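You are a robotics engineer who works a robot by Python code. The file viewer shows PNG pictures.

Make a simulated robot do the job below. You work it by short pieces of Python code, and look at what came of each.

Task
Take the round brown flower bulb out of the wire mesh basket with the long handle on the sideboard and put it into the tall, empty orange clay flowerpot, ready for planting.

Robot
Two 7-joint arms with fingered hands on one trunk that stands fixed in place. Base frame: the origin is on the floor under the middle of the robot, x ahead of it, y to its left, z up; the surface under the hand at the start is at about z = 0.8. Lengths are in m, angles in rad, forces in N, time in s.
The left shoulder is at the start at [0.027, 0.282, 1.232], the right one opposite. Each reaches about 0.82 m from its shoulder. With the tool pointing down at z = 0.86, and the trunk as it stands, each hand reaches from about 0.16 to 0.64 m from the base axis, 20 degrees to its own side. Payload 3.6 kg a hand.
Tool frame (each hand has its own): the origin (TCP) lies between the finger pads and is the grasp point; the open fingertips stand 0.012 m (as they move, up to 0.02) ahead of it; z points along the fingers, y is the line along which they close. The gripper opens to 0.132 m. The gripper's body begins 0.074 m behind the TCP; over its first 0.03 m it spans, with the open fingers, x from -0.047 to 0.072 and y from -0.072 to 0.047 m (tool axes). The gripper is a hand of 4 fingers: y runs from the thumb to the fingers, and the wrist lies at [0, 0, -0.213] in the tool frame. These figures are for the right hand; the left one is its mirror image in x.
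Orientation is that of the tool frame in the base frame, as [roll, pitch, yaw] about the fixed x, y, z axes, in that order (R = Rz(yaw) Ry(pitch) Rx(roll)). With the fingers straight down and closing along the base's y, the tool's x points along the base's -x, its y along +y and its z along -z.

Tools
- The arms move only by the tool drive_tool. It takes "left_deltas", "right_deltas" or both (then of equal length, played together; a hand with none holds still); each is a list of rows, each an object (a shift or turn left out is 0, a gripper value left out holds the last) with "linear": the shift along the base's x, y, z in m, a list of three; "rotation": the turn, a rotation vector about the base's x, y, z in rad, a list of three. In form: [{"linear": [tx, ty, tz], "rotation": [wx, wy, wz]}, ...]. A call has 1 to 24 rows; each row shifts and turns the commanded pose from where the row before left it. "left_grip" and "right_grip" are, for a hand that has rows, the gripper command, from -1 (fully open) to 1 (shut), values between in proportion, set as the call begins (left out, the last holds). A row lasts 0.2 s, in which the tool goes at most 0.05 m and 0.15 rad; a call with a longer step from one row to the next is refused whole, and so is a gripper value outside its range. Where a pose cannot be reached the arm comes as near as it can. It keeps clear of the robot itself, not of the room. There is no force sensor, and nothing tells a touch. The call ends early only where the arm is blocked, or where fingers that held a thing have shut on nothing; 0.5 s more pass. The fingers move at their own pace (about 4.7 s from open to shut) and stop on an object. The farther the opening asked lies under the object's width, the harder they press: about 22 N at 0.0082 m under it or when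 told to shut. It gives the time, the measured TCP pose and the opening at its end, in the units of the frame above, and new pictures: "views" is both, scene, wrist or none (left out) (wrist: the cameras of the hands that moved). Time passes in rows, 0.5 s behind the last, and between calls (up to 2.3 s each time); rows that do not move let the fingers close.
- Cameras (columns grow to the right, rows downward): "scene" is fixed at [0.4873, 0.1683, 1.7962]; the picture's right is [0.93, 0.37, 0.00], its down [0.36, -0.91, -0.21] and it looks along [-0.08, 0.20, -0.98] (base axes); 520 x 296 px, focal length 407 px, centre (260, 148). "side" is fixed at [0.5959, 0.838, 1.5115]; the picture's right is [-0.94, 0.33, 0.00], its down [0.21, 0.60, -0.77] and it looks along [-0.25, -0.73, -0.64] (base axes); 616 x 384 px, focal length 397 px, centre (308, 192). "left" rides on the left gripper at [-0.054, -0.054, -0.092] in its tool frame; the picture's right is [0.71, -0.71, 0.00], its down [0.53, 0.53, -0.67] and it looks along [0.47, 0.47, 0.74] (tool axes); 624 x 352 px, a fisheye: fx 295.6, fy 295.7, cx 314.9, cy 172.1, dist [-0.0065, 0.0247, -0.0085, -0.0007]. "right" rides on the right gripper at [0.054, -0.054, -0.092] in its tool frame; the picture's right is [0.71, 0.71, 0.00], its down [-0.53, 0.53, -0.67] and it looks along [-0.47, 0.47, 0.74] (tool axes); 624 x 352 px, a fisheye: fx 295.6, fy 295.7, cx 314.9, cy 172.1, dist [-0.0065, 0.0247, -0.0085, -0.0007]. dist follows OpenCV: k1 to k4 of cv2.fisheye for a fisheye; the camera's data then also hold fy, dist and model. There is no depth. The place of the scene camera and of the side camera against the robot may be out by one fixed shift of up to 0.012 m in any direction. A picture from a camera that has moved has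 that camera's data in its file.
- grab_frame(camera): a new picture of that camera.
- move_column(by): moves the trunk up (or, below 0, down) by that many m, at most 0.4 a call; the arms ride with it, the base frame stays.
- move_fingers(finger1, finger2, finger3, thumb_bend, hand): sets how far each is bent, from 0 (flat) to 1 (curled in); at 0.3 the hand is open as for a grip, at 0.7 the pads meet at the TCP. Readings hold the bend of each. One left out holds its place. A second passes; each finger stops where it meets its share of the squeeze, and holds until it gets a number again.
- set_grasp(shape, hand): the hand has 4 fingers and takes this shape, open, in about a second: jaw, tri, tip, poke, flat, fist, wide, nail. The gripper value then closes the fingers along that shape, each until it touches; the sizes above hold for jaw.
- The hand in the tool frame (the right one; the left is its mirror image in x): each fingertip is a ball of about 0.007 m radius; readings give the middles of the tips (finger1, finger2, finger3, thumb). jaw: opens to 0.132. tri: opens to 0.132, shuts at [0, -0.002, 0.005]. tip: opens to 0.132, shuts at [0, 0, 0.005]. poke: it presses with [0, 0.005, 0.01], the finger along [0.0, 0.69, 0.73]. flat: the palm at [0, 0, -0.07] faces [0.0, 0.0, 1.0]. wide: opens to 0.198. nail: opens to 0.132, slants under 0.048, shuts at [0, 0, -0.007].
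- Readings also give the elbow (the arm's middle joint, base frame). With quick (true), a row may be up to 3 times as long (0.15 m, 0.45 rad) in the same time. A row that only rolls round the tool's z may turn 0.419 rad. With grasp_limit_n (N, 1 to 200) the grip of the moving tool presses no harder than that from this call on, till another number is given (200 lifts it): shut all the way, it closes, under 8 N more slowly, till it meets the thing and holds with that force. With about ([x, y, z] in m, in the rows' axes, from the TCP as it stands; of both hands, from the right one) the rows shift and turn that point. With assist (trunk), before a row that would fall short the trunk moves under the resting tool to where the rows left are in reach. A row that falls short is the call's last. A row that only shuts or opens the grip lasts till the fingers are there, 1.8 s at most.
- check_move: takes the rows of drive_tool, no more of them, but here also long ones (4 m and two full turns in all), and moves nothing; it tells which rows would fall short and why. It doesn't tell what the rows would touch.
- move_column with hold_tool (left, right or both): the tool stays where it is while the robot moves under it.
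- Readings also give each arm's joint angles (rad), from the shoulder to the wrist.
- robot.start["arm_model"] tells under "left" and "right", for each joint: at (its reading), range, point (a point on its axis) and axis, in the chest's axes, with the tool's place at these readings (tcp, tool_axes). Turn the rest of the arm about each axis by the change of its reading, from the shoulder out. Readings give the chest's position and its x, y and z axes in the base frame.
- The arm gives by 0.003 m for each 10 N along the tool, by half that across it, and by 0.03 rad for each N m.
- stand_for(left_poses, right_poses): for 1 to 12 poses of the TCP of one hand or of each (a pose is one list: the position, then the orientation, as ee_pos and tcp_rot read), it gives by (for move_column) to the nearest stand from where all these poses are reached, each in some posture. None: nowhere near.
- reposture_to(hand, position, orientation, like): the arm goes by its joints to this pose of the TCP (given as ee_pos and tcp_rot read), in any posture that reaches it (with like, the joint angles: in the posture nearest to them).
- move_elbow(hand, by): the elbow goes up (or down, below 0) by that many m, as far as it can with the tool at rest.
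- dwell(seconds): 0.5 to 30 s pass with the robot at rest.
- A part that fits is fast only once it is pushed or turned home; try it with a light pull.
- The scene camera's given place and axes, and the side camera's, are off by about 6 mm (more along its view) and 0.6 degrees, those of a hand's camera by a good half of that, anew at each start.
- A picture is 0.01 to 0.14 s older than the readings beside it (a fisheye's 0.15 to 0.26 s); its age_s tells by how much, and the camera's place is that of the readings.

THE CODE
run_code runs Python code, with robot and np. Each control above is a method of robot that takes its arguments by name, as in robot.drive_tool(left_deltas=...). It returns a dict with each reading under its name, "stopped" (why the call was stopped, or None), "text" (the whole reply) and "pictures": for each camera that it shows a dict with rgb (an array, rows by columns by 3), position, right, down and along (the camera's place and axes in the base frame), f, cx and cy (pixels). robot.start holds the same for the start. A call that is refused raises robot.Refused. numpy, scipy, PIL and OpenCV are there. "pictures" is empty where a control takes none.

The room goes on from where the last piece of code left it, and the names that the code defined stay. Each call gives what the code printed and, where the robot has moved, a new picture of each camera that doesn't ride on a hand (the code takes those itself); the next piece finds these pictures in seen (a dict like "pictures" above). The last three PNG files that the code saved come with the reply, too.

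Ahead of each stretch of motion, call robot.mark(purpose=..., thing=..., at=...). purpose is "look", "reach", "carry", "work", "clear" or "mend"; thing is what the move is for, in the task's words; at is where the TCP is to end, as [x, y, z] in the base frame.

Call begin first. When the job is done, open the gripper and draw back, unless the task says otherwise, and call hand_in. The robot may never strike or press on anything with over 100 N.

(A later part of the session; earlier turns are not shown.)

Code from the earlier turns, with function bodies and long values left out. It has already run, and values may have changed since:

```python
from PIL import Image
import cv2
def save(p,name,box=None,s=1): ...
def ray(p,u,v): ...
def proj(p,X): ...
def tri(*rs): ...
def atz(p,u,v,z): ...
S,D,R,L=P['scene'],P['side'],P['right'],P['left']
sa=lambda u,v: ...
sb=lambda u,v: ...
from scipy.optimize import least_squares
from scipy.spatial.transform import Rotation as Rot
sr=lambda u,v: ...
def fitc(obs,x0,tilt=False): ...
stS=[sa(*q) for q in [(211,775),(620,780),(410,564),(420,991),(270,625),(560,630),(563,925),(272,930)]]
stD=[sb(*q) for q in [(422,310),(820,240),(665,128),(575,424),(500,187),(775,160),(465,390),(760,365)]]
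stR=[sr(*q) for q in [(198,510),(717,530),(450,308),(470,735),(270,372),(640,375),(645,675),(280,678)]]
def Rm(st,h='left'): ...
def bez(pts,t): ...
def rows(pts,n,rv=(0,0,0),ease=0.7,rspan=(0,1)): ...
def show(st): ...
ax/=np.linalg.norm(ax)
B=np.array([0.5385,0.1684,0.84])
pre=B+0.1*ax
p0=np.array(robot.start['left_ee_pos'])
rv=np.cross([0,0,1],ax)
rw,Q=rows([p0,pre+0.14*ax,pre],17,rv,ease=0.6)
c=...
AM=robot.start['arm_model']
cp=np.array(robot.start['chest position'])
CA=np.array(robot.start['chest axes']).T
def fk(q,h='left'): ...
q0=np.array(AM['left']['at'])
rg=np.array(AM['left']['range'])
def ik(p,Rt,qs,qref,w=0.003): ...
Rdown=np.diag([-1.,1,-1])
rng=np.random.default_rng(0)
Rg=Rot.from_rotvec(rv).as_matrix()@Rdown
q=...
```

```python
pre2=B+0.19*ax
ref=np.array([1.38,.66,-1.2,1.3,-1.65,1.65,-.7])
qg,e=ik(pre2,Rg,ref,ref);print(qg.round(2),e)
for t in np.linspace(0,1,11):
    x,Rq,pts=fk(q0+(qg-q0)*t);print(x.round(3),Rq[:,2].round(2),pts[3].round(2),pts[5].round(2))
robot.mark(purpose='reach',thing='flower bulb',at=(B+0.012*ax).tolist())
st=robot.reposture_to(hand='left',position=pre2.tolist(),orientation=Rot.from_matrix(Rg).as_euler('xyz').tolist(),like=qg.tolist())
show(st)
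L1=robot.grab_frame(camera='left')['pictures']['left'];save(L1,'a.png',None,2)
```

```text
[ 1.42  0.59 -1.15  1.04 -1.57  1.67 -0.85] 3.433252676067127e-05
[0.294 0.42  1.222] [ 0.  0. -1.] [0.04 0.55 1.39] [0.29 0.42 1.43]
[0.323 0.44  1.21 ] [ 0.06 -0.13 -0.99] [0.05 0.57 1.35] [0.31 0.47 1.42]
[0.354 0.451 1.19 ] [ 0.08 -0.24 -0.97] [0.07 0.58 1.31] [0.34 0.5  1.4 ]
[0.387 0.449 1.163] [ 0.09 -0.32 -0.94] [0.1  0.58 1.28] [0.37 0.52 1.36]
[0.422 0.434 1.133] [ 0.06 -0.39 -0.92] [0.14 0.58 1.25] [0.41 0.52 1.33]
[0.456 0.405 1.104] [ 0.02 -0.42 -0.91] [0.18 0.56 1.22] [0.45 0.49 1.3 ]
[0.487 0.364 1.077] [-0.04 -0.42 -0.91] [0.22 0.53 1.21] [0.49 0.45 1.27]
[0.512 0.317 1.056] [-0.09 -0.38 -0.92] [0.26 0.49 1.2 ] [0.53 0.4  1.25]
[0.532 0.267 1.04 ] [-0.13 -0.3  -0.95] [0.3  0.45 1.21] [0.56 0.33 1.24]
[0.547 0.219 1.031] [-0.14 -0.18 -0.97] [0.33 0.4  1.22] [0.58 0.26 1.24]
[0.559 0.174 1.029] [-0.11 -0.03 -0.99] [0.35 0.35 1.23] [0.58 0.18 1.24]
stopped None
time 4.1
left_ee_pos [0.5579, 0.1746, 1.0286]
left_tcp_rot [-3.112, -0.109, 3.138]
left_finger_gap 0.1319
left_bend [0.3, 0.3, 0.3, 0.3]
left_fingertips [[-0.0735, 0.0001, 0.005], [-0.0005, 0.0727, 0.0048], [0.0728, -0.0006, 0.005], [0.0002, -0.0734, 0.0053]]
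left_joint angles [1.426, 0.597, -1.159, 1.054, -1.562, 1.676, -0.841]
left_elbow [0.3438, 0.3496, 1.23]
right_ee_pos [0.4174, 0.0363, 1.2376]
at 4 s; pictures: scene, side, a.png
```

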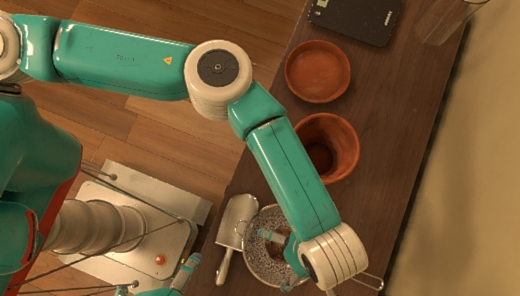

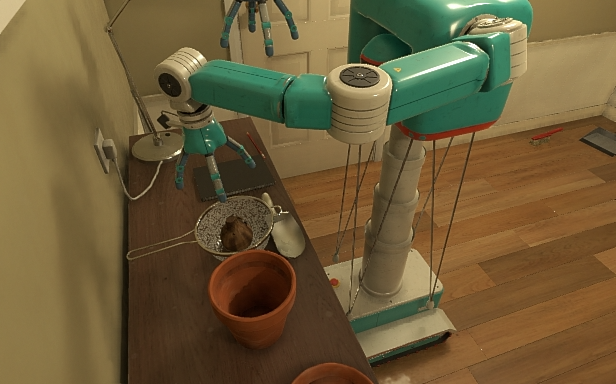

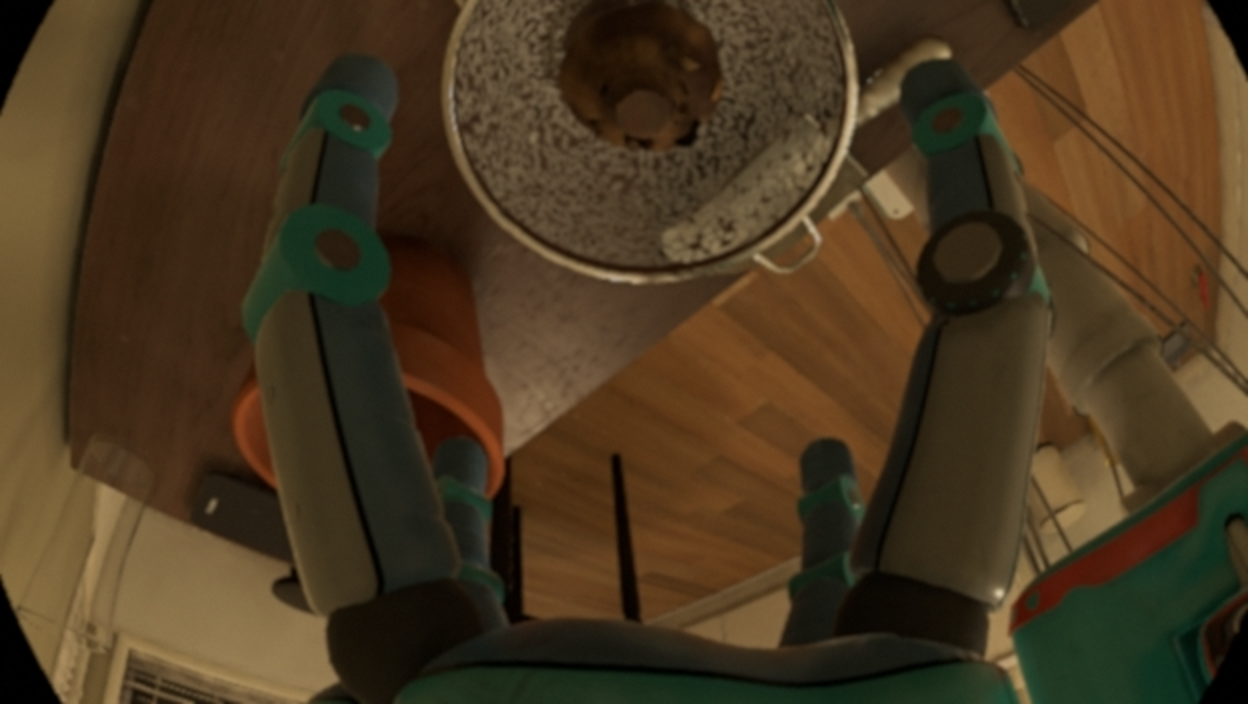

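```python
def tips(st,h='left'): return np.array(st[h+'_ee_pos'])+Rm(st,h).apply(np.array(st[h+'_fingertips']))
def over(p,name,box,s,pts=(),rad=None,gam=1.0):
    a=(255*(np.asarray(p['rgb'])/255.)**gam).astype(np.uint8)
    im=Image.fromarray(a).crop(box);im=np.array(im.resize((im.width*s,im.height*s),Image.BICUBIC))
    for X in pts:
        u,v=proj(p,X)[0];r=1 if rad is None else rad*p['f']/np.linalg.norm(X-p['position'])*s
        cv2.circle(im,(int((u-box[0])*s),int((v-box[1])*s)),int(r),(255,255,0),1)
    Image.fromarray(im).save(name)
D1=seen['side'];S1=seen['scene'];st1=st
over(D1,'a.png',(160,100,290,260),7,tips(st),0.007,0.7)
over(L1,'b.png',(210,0,440,150),5,[B],0.037,0.7)
over(L1,'c.png',(0,0,624,352),2,tips(st),0.007,0.7)
print('neck',tri(ray(L1,321.5,56.5),ray(D,*sb(603,246))),tri(ray(L1,321.5,56.5),ray(D,*sb(603,246)),ray(S,*sa(438,778))))
print('body',tri(ray(L1,320.5,36.5),ray(D,*sb(633,332))),tri(ray(L1,320.5,36.5),ray(R,*sr(454,480))))
stL=[(u/2,v/2) for u,v in [(441,90),(860,85),(650,283),(485,210),(825,200),(560,264),(740,263),(463,12)]]
for o in ([(L1,stL),(D,stD),(R,stR),(S,stS)],[(L1,stL),(D,stD)],[(L1,stL),(R,stR)],[(L1,stL),(S,stS)]):
    print('str',fitc(o,[.54,.17,.88,.09],True))
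```

```text
neck (array([0.5432, 0.169 , 0.9004]), [0.0032, 0.0032]) (array([0.5456, 0.1705, 0.9026]), [0.0053, 0.002, 0.004])
body (array([0.5361, 0.1672, 0.8409]), [0.0031, 0.0031]) (array([0.5327, 0.1668, 0.8404]), [0.0, 0.0])
str (array([0.5369, 0.1687, 0.8837, 0.0907, 0.1377, 0.0289]), np.float64(0.0029))
str (array([0.5355, 0.168 , 0.8832, 0.0906, 0.1448, 0.0278]), np.float64(0.0028))
str (array([0.5325, 0.1665, 0.8889, 0.0888, 0.0942, 0.0239]), np.float64(0.0006))
str (array([0.5384, 0.17  , 0.895 , 0.0883, 0.1255, 0.1322]), np.float64(0.0028))
at 4 s; pictures: a.png, b.png, c.png
```

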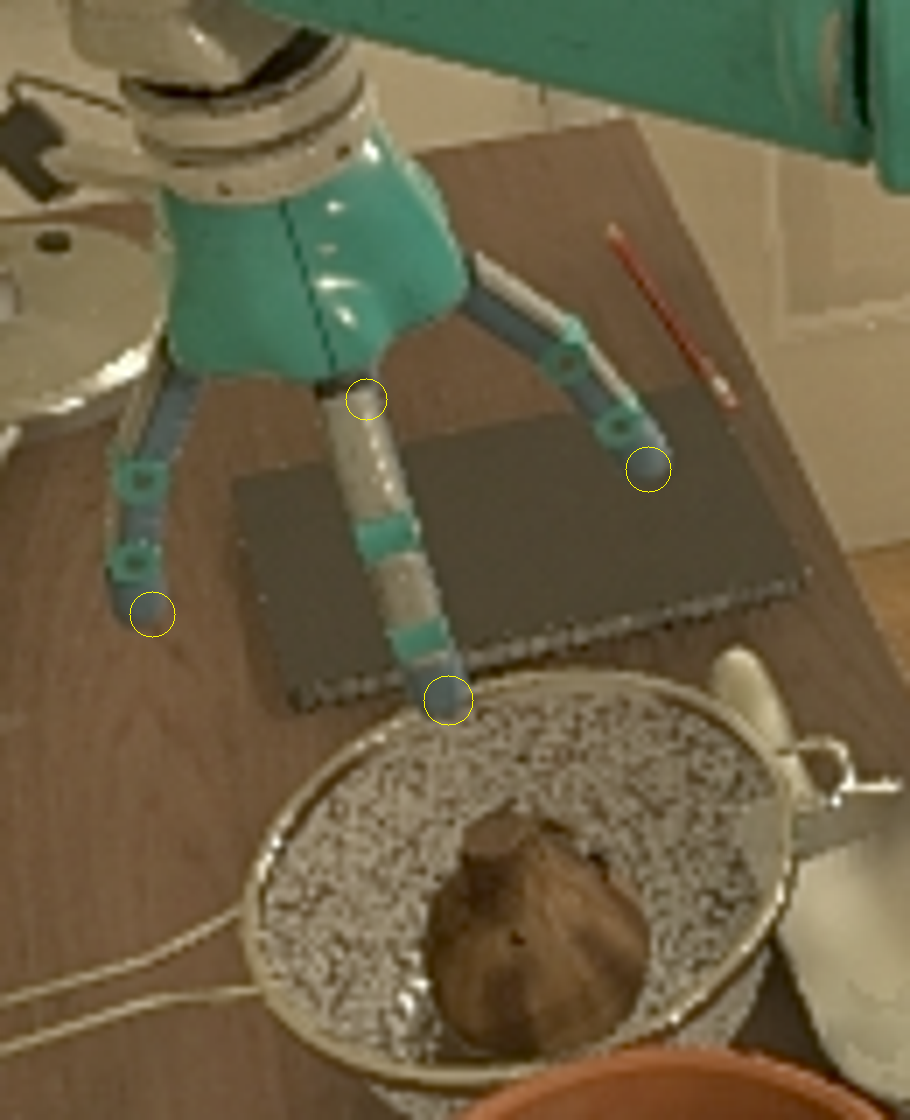

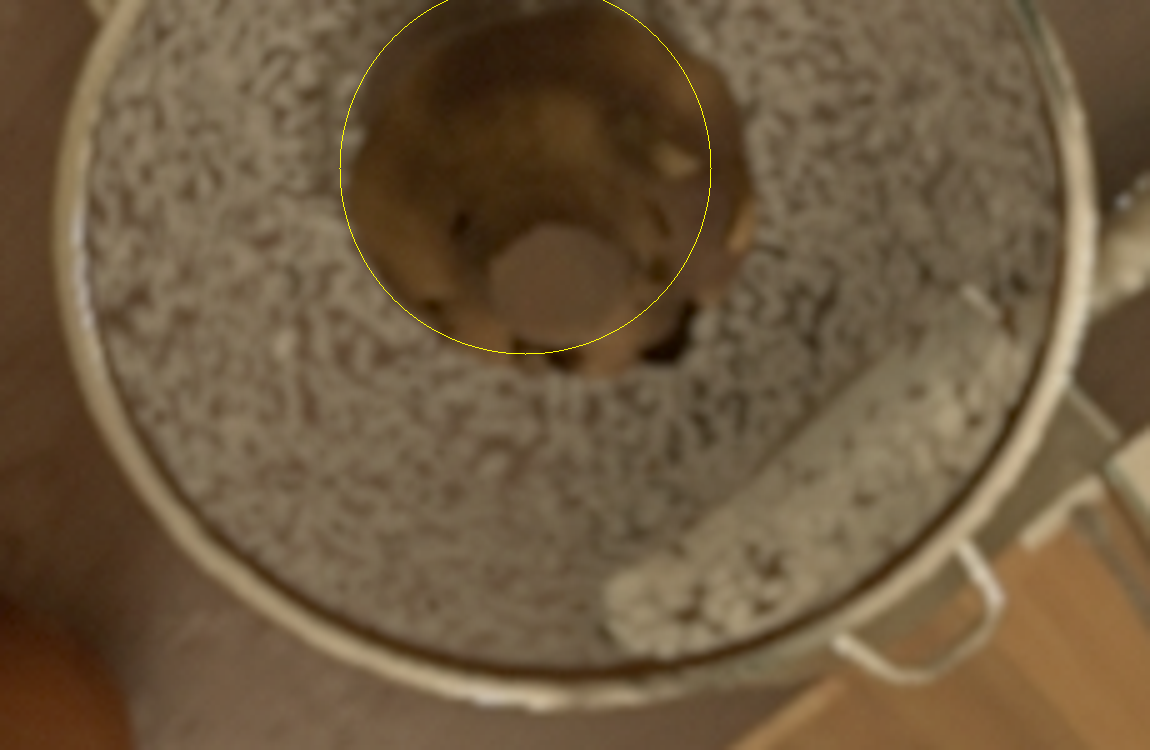

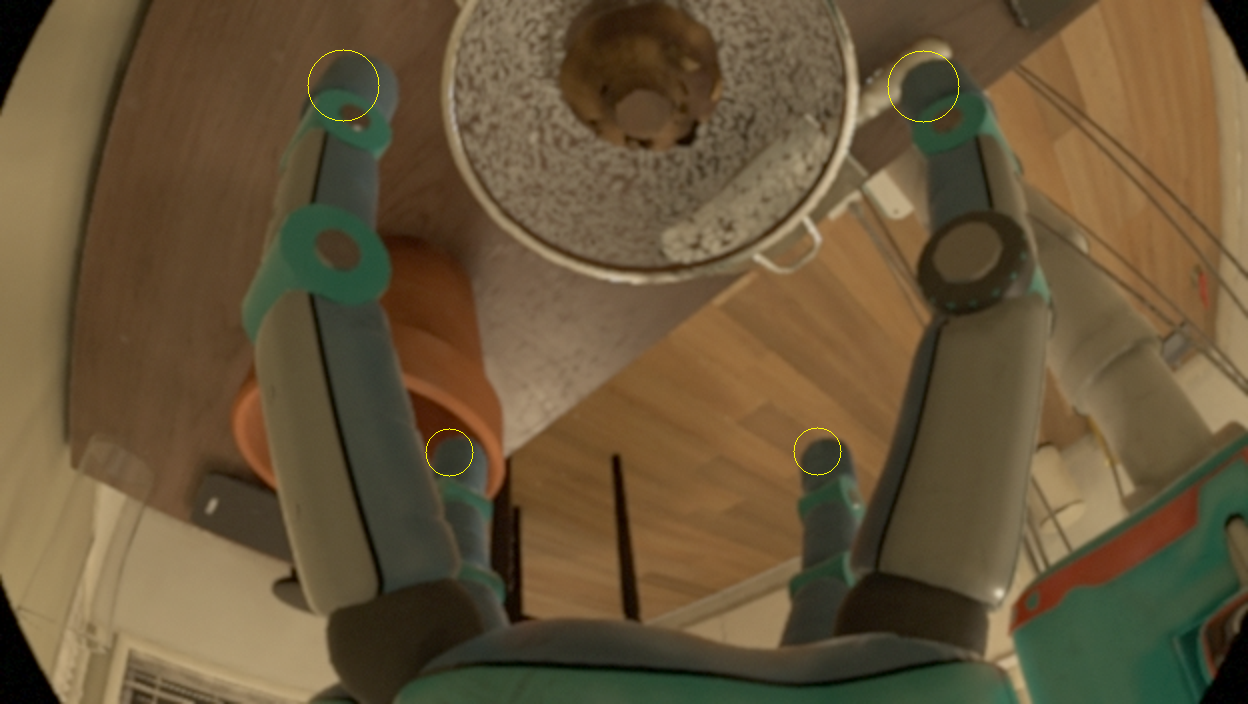

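```python
def ring(c,r,z,n=60): a=np.linspace(0,2*np.pi,n,endpoint=False);return np.c_[c[0]+r*np.cos(a),c[1]+r*np.sin(a),np.full(n,z)]
def avg(cam,n=8):
    fs=[robot.grab_frame(camera=cam)['pictures'][cam] for _ in range(n)];p=dict(fs[-1]);p['rgb']=np.mean([f['rgb'] for f in fs],0);return p
Da=avg('side')
pc=(0.5449,0.3913)
rr=np.r_[ring(pc,.0774,.9443),ring(pc,.068,.9443),ring(pc,.042,.815),ring(pc,.047,.805)]
over(Da,'a.png',(200,240,310,360),9,rr,None,0.5)
over(S,'b.png',(280,105,368,193),11,rr,None,0.5)
save(Da,'c.png',(200,240,310,360),9)
```

```text
at 4 s; pictures: a.png, b.png, c.png
```

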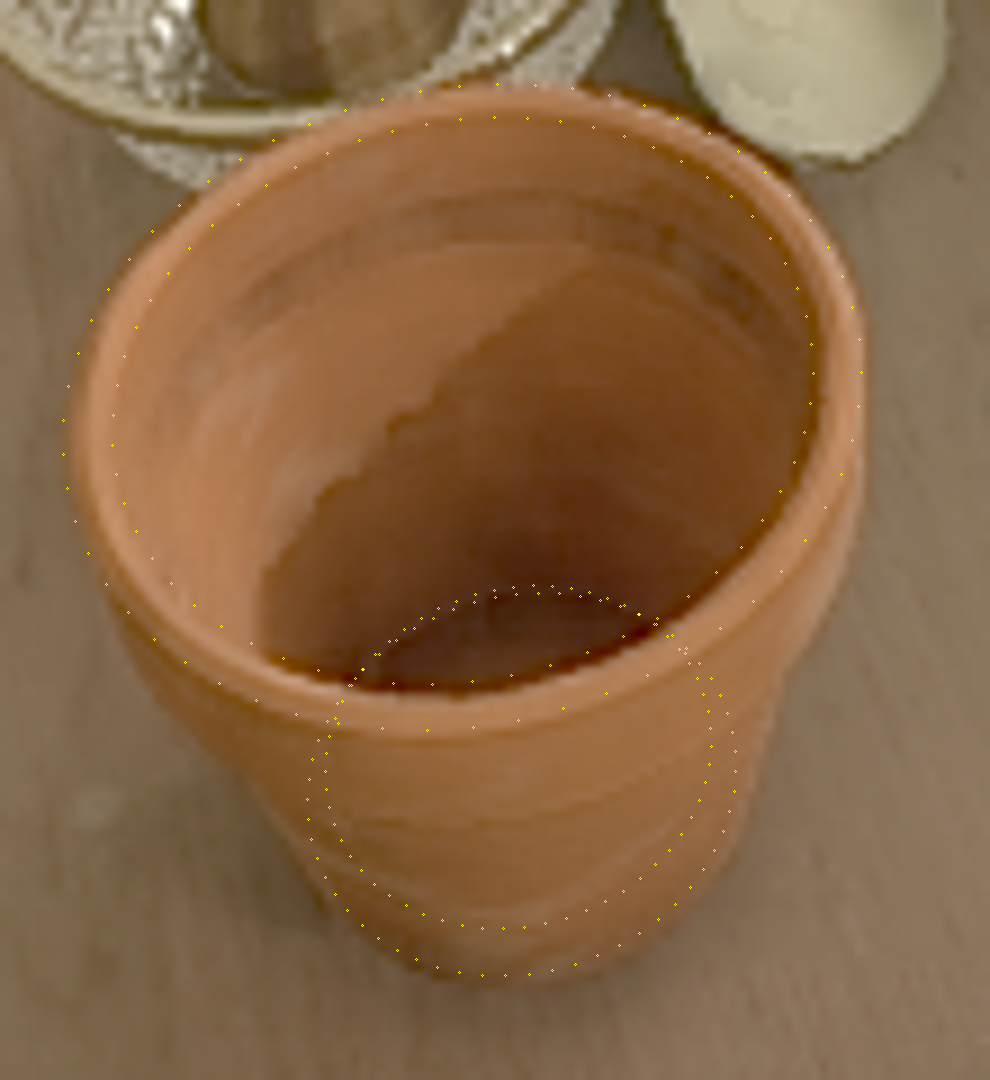

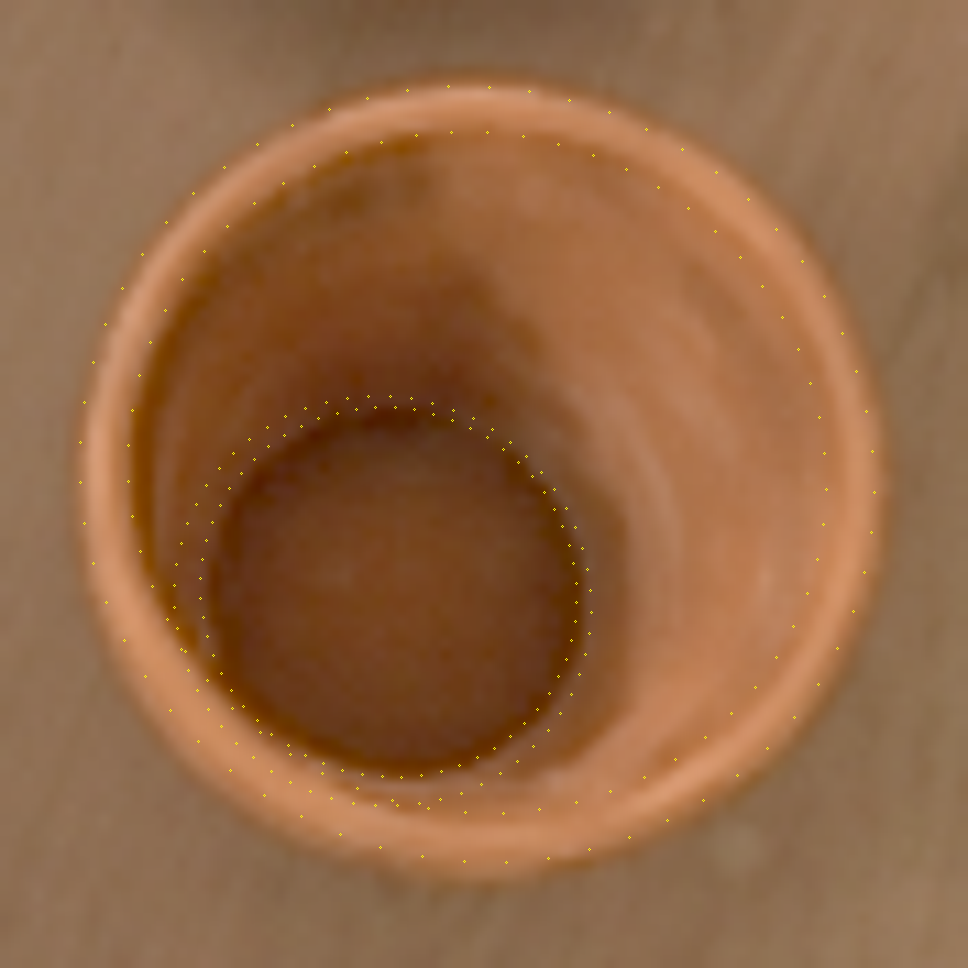

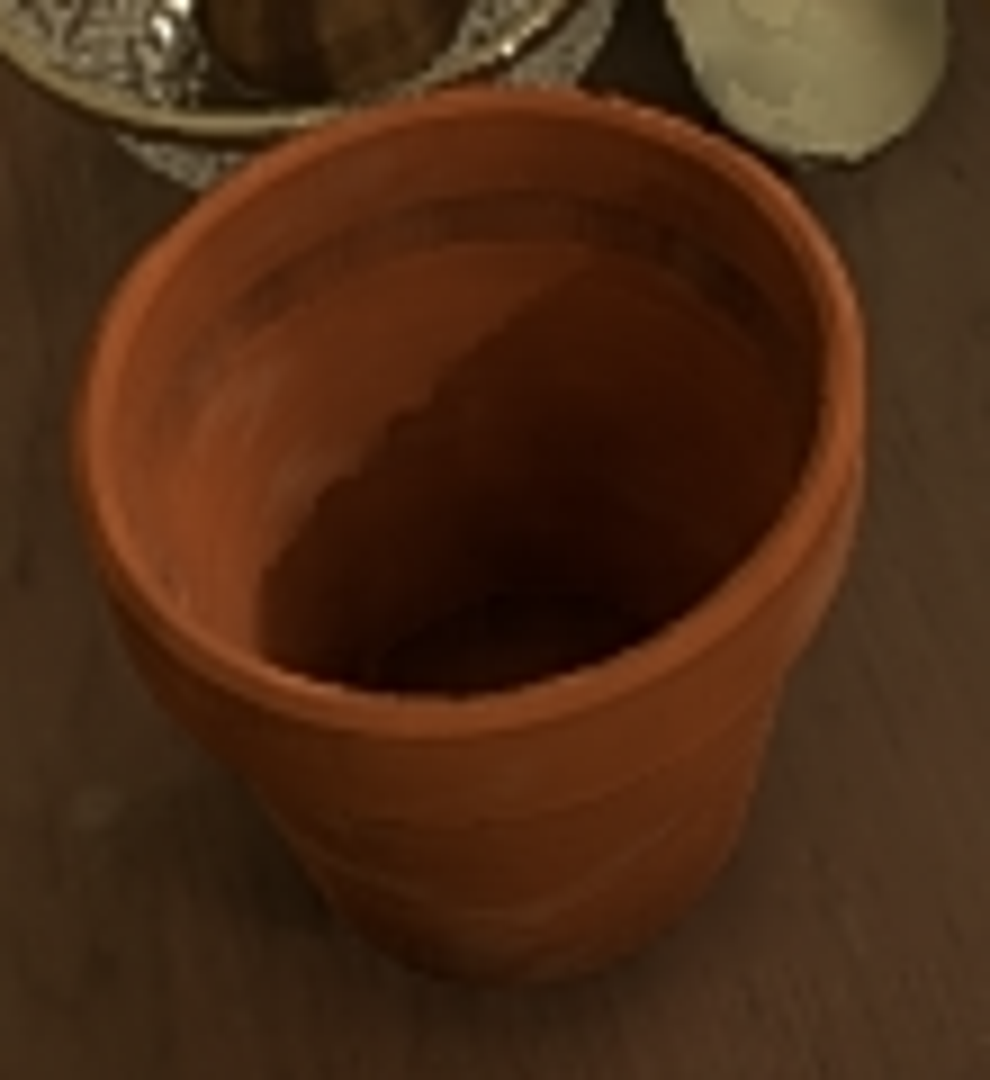

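```python
B=np.array([0.538,0.1688,0.84])
G=B+0.014*ax
grip=lambda w:1-2*w/0.132
rw,Q=rows([pre2,G],10,ease=0.75)
print(robot.check_move(left_deltas=rw)['text'])
robot.mark(purpose='reach',thing='flower bulb',at=G.tolist())
st=robot.drive_tool(left_deltas=rw,left_grip=grip(0.096),views='both');show(st)
L2=robot.grab_frame(camera='left')['pictures']['left'];st2=st
over(L2,'a.png',(0,0,624,352),2,tips(st),0.007,0.7)
D2=avg('side',4)
over(D2,'b.png',(180,160,300,280),8,tips(st),0.007,0.7)
```

```text
every row is in reach
left fingertips at the last pose, as now bent (base frame): [[0.611, 0.169, 0.841], [0.539, 0.242, 0.847], [0.466, 0.169, 0.857], [0.539, 0.096, 0.851]]
stopped None
time 6.5
left_ee_pos [0.5384, 0.1704, 0.8539]
left_tcp_rot [-3.111, -0.111, 3.137]
left_finger_gap 0.092
left_bend [0.41, 0.41, 0.41, 0.42]
left_fingertips [[-0.0542, 0.0009, 0.0054], [0.0002, 0.0539, 0.0046], [0.0539, 0.0008, 0.0054], [-0.0003, -0.055, 0.0052]]
left_joint angles [1.183, 0.471, -1.272, 0.963, -1.695, 1.389, -0.881]
left_elbow [0.3343, 0.3318, 1.1425]
right_ee_pos [0.4175, 0.0362, 1.2375]
at 7 s; pictures: scene, side, a.png, b.png
```

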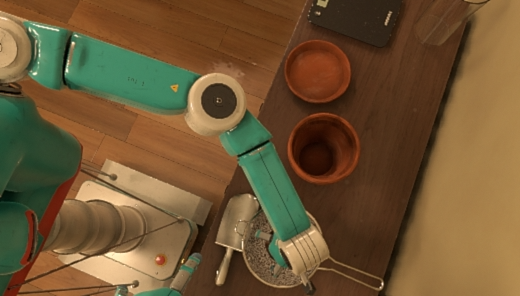

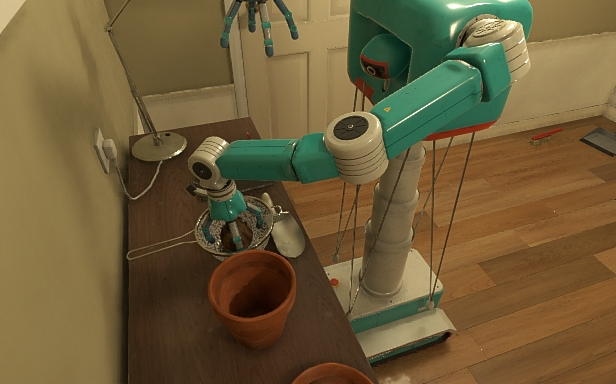

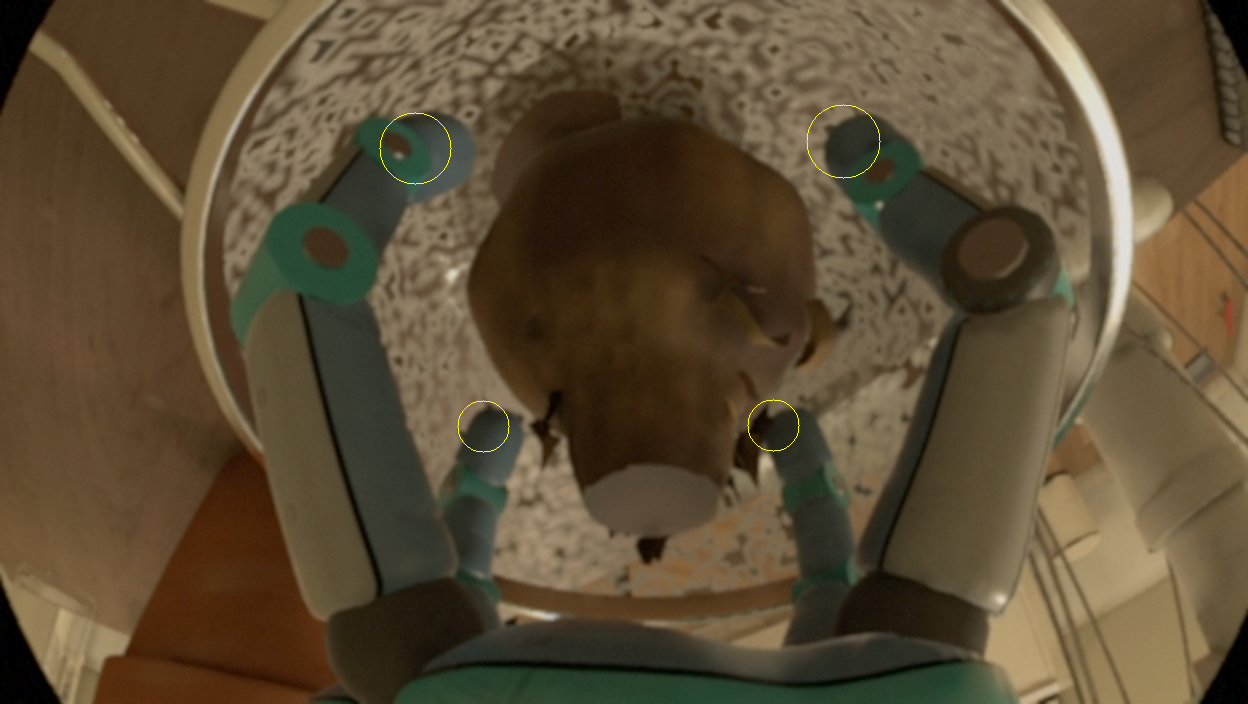

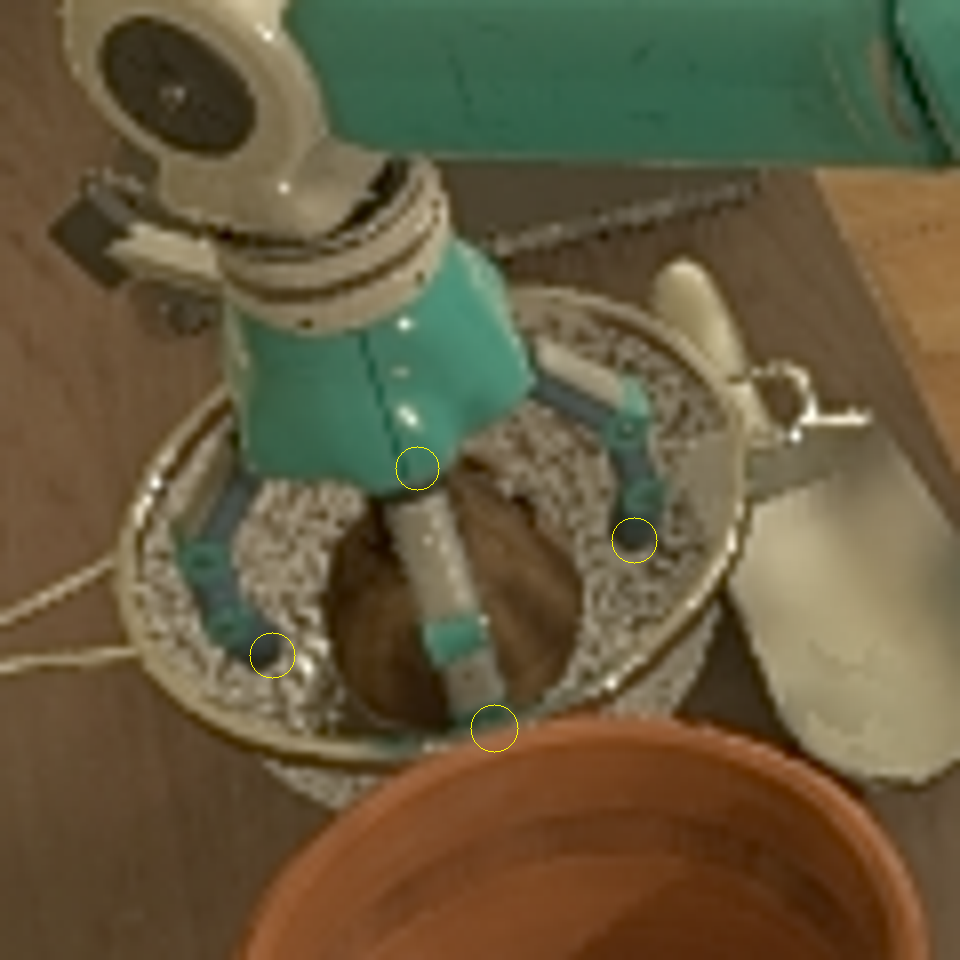

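```python
def totool(st,X): return Rm(st).inv().apply(np.array(X)-np.array(st['left_ee_pos']))
def fixL(p):
    q=dict(p);q['position']=p['position']-0.0021*p['right']-0.001*p['down'];q['cx']=p['cx']+1.4;q['cy']=p['cy']+1.0;return q
def onplane(p,st,u,v,axis,val):
    o,d=ray(p,u,v);o=totool(st,o);d=Rm(st).inv().apply(d);return (o+d*(val-o[axis])/d[axis]).round(4)
F1,F2=fixL(L1),fixL(L2)
print('open knuckle',onplane(F1,st1,338/2,249/2,1,-0.009),onplane(F1,st1,354/2,118/2,1,-0.008))
print('now knuckle',onplane(F2,st2,326/2,247/2,1,-0.009),onplane(F2,st2,397/2,146/2,1,-0.008),'outer',onplane(F2,st2,232/2,310/2,1,0.007))
for nm,rs in [('L1L2',[ray(F1,321.5,56.5),ray(F2,325.5,249.5)]),('L2D',[ray(F2,325.5,249.5),ray(D,*sb(603,246))]),('L2S',[ray(F2,325.5,249.5),ray(S,*sa(438,778))])]:
    X,e=tri(*rs);print(nm,X,e,totool(st2,X).round(4))
X,e=tri(ray(F1,320.5,36.5),ray(F2,321.5,143));print('body',X,e,totool(st2,X).round(4))
La=avg('left',5)
over(La,'a.png',(210,30,440,300),4,[],None,0.5)
```

```text
open knuckle [-0.0585 -0.009  -0.0422] [-0.0681 -0.008  -0.0164]
now knuckle [-0.0585 -0.009  -0.0417] [-0.0593 -0.008  -0.014 ] outer [-0.0648  0.007  -0.0434]
L1L2 [0.5413 0.1712 0.8935] [0.0005, 0.0005] [ 0.0015 -0.0004 -0.0397]
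L2D [0.5462 0.1675 0.8971] [0.0003, 0.0003] [-0.003  -0.0042 -0.0437]
L2S [0.5481 0.1698 0.897 ] [0.0027, 0.0027] [-0.0049 -0.0019 -0.0439]
body [0.5372 0.1683 0.8403] [0.0007, 0.0007] [-0.0003 -0.0017  0.0137]
at 7 s; pictures: a.png
```

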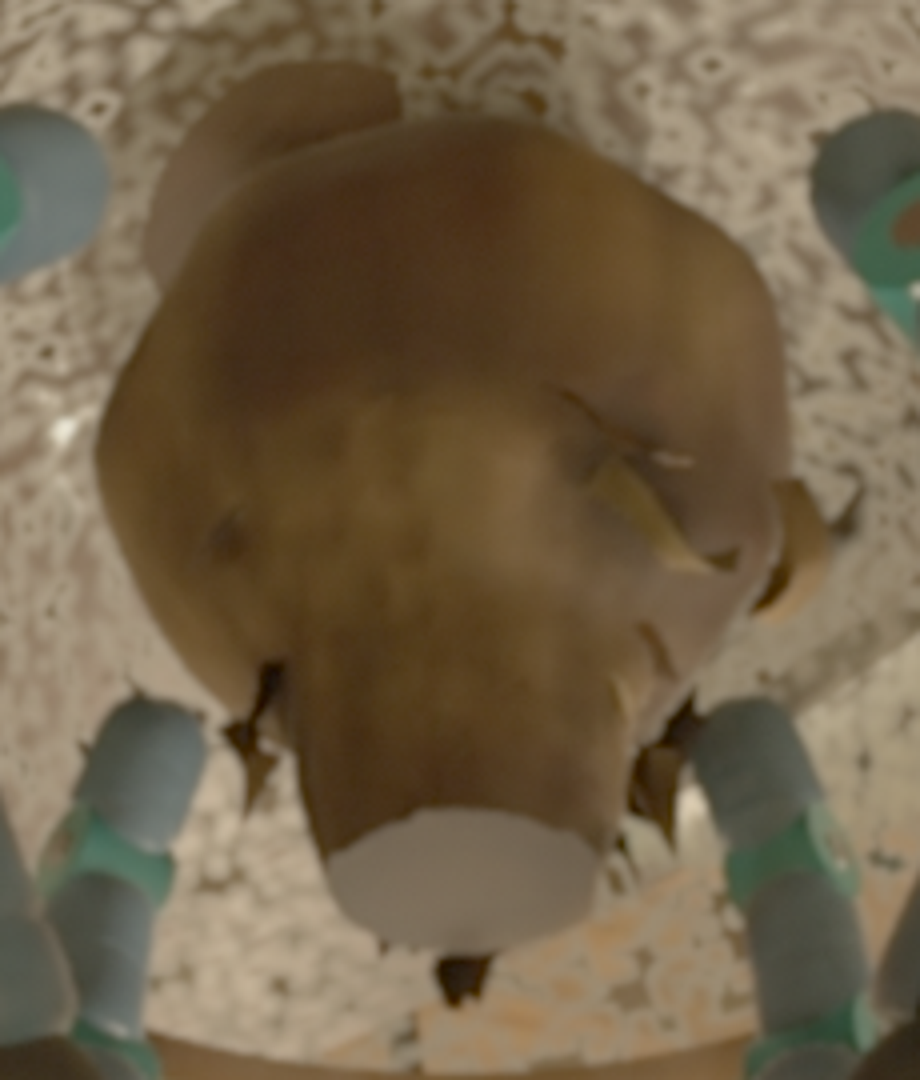

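```python
dlt=Rm(st).apply([-0.001,-0.002,-0.0345])
G2=G+dlt
rw,Q=rows([G,G2],4,ease=0.5)
robot.mark(purpose='reach',thing='flower bulb',at=G2.tolist())
st=robot.drive_tool(left_deltas=rw+[{'linear':[0,0,0]}]*8,left_grip=1,grasp_limit_n=16);show(st);st3=st
L3=robot.grab_frame(camera='left')['pictures']['left']
over(L3,'a.png',(0,0,624,352),2,[],0.007,0.7)
D3=avg('side',2)
over(D3,'b.png',(180,160,300,280),8,tips(st),0.007,0.7)
```

```text
stopped None
time 9.4
left_ee_pos [0.5447, 0.1701, 0.8888]
left_tcp_rot [-3.111, -0.107, 3.139]
left_finger_gap 0.0225
left_bend [0.63, 0.62, 0.62, 0.63]
left_fingertips [[-0.0172, 0.0, 0.0053], [0.0, 0.0195, 0.0061], [0.0198, 0.0002, 0.0062], [0.0006, -0.0184, 0.005]]
left_joint angles [1.234, 0.504, -1.253, 1.002, -1.667, 1.445, -0.864]
left_elbow [0.3358, 0.3461, 1.1586]
right_ee_pos [0.4172, 0.0363, 1.2377]
at 9 s; pictures: scene, side, a.png, b.png
```

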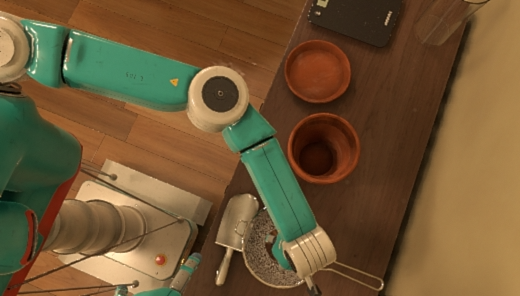

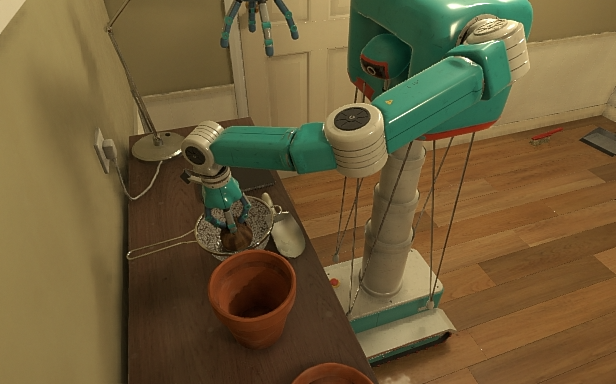

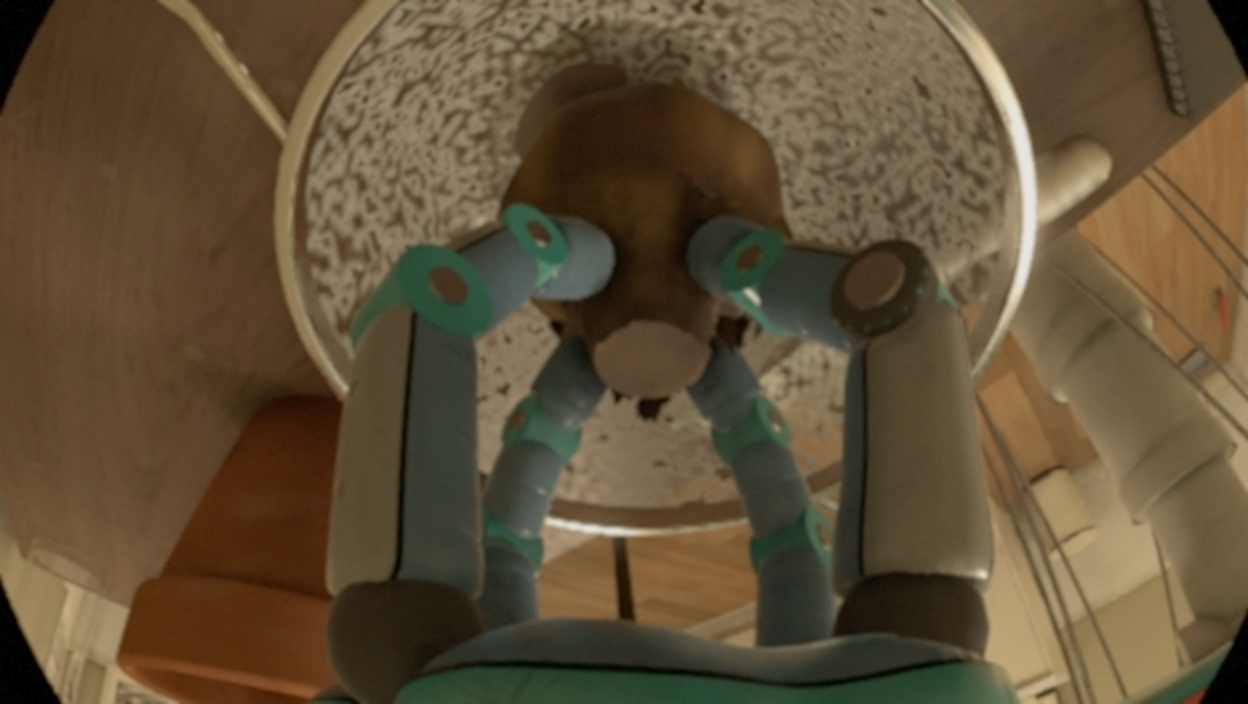

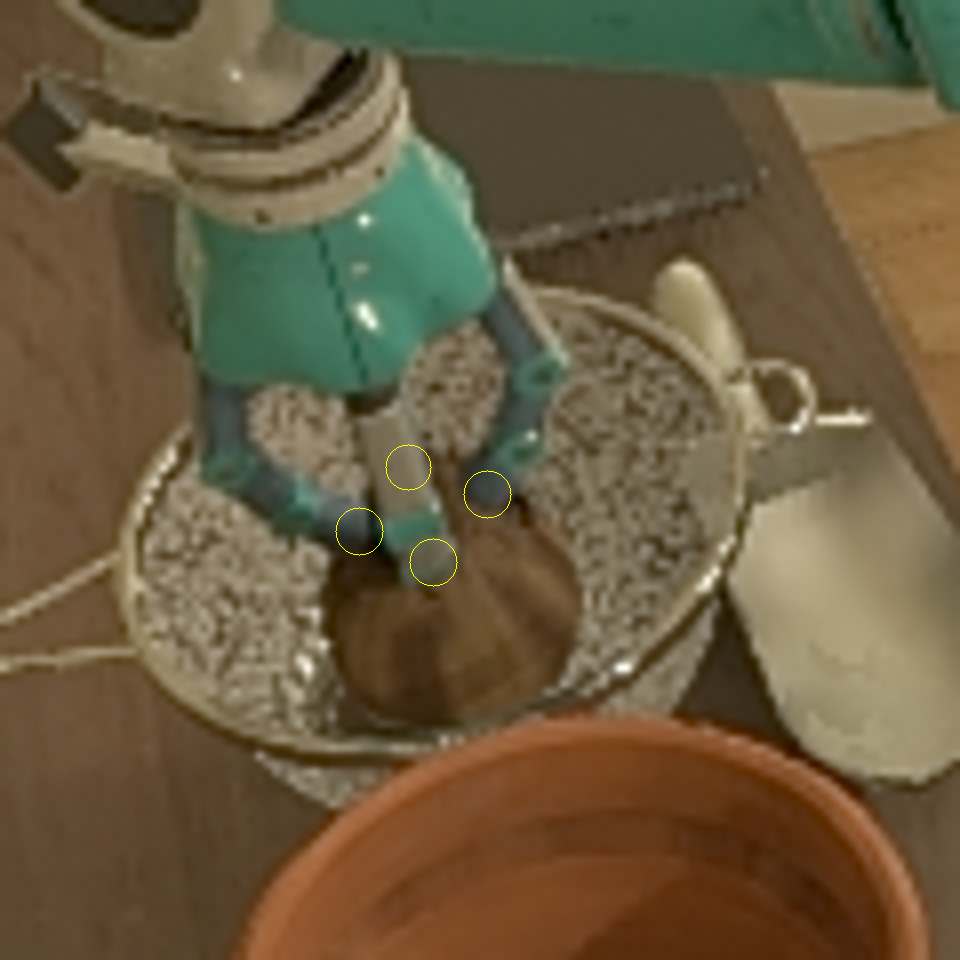

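```python
robot.mark(purpose='carry',thing='flower bulb',at=[0.543,0.39,0.896])
H1=G2+np.array([0,0,0.035])
rw,Q=rows([G2,H1],4,ease=0.6)
st=robot.drive_tool(left_deltas=rw);show(st);st4=st
L4=robot.grab_frame(camera='left')['pictures']['left']
over(L4,'a.png',(0,0,624,352),2,[],0.007,0.7)
D4=avg('side',1)
over(D4,'b.png',(180,160,300,280),8,[],0.007,0.7)
```

```text
stopped None
time 11.2
left_ee_pos [0.5439, 0.1695, 0.9228]
left_tcp_rot [-3.109, -0.111, 3.138]
left_finger_gap 0.0226
left_bend [0.65, 0.64, 0.64, 0.63]
left_fingertips [[-0.0155, 0.0007, 0.004], [-0.0004, 0.0167, 0.0053], [0.0174, 0.0004, 0.0054], [0.0006, -0.0148, 0.0039]]
left_joint angles [1.276, 0.545, -1.234, 1.065, -1.639, 1.499, -0.831]
left_elbow [0.3409, 0.3495, 1.1802]
right_ee_pos [0.4176, 0.0376, 1.2371]
at 11 s; pictures: scene, side, a.png, b.png
```

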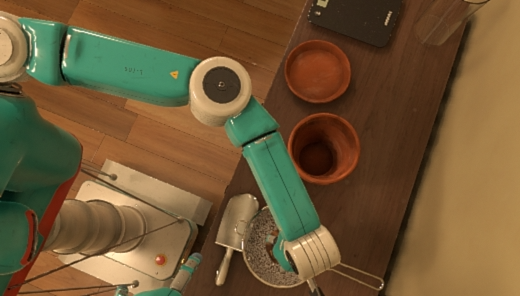

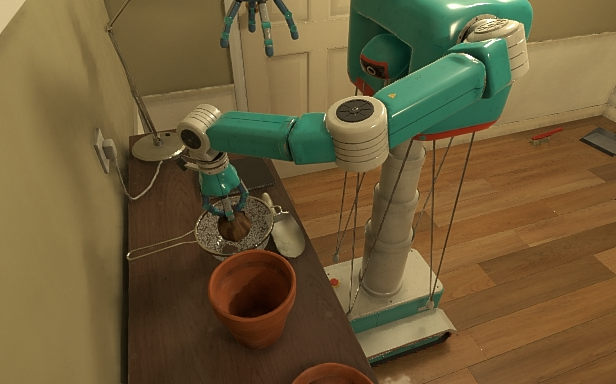

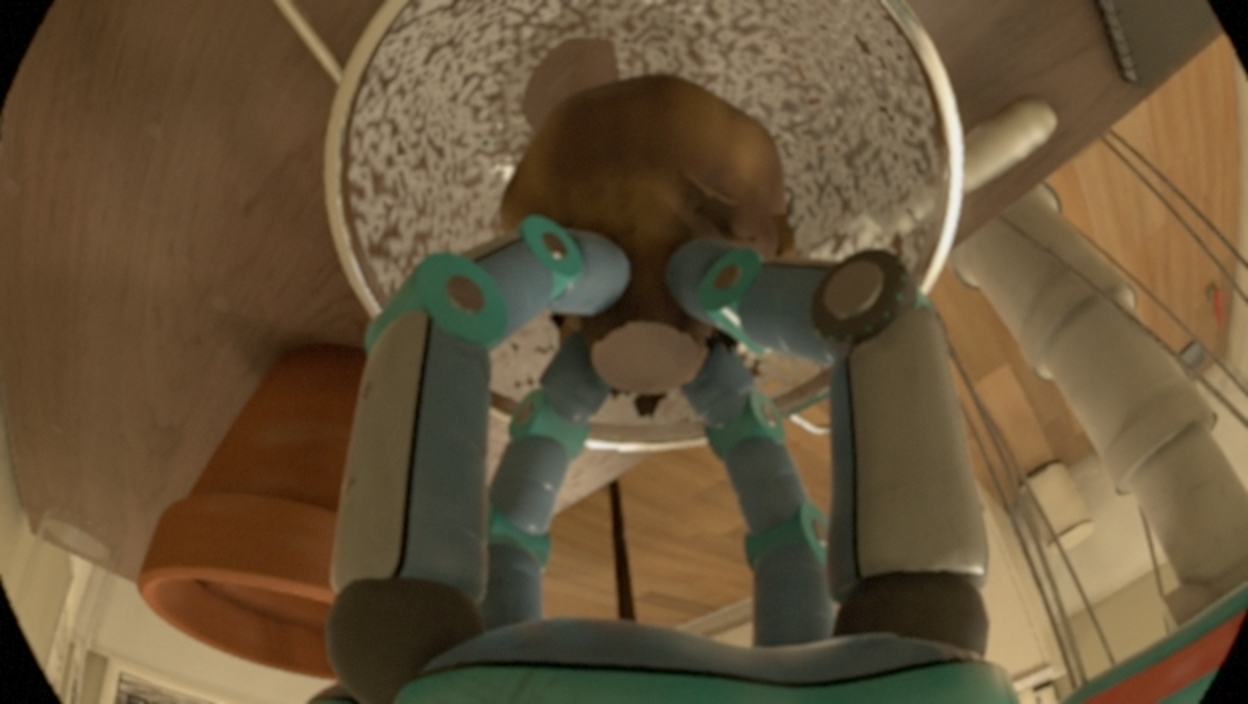

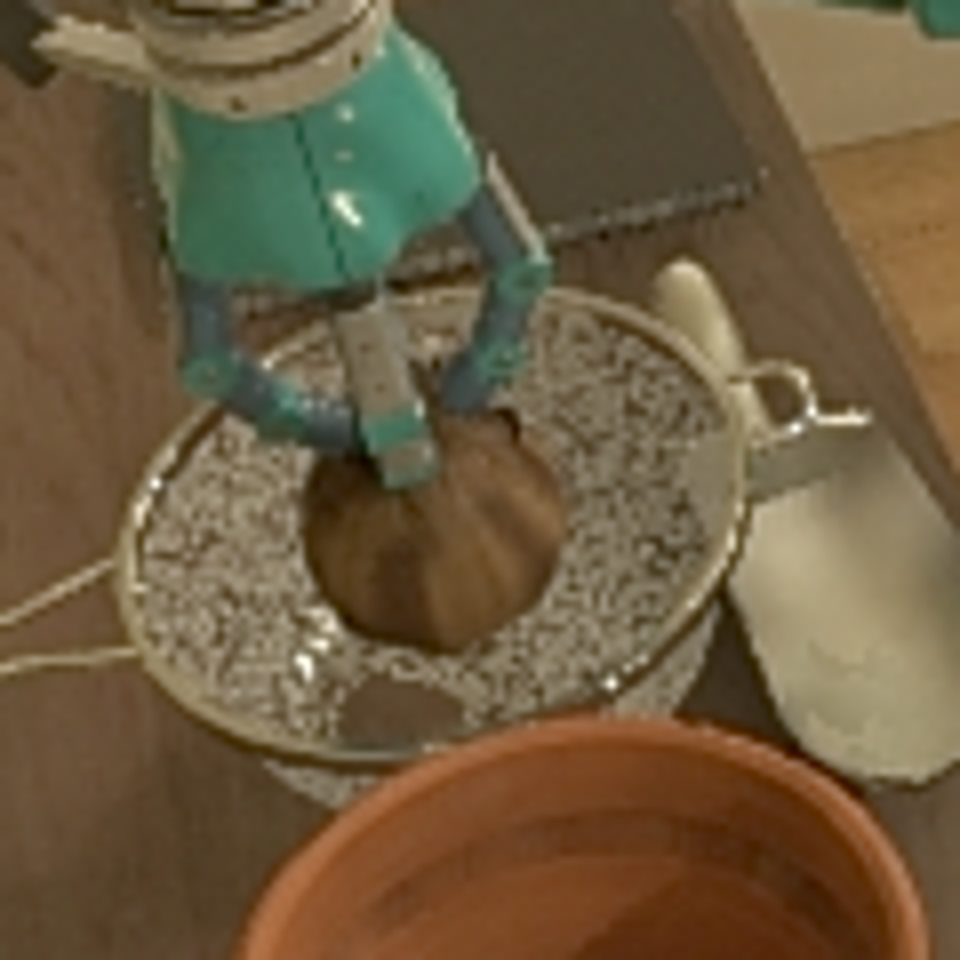

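```python
PC=np.array([0.5425,0.390])
H2=np.array([PC[0],PC[1],1.0])
rw,Q=rows([H1,[H1[0],H1[1],1.11],[PC[0],PC[1],1.13],H2],17,-rv,ease=0.7,rspan=(0,0.6))
rim=ring(PC,0.073,0.944,200)
print(min(np.linalg.norm(rim-(q-[0,0,0.05]),axis=1).min() for q in Q)-0.039-0.005)
print(robot.check_move(left_deltas=rw+[{'linear':[0,0,-0.105]}])['text'])
st=robot.drive_tool(left_deltas=rw);show(st);st5=st
L5=robot.grab_frame(camera='left')['pictures']['left']
over(fixL(L5),'a.png',(0,0,624,352),2,np.r_[ring(PC,.0774,.942),ring(PC,.069,.942),ring(PC,.0415,.81)],None,0.7)
D5=avg('side',2)
over(D5,'b.png',(190,200,320,360),7,tips(st),0.007,0.7)
```

```text
0.029246160308919893
every row is in reach
left fingertips at the last pose, as now bent (base frame): [[0.557, 0.39, 0.891], [0.542, 0.407, 0.89], [0.525, 0.39, 0.89], [0.542, 0.375, 0.891]]
stopped None
time 15.0
left_ee_pos [0.5432, 0.3907, 0.9986]
left_tcp_rot [-3.141, 0.001, 3.14]
left_finger_gap 0.0211
left_bend [0.65, 0.64, 0.64, 0.64]
left_fingertips [[-0.0155, 0.0007, 0.004], [-0.0004, 0.0167, 0.0053], [0.0174, 0.0004, 0.0054], [0.0006, -0.0148, 0.0039]]
left_joint angles [1.208, 1.079, -1.141, 1.302, -1.6, 1.515, -1.112]
left_elbow [0.2704, 0.4931, 1.231]
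right_ee_pos [0.4176, 0.0376, 1.2371]
at 15 s; pictures: scene, side, a.png, b.png
```

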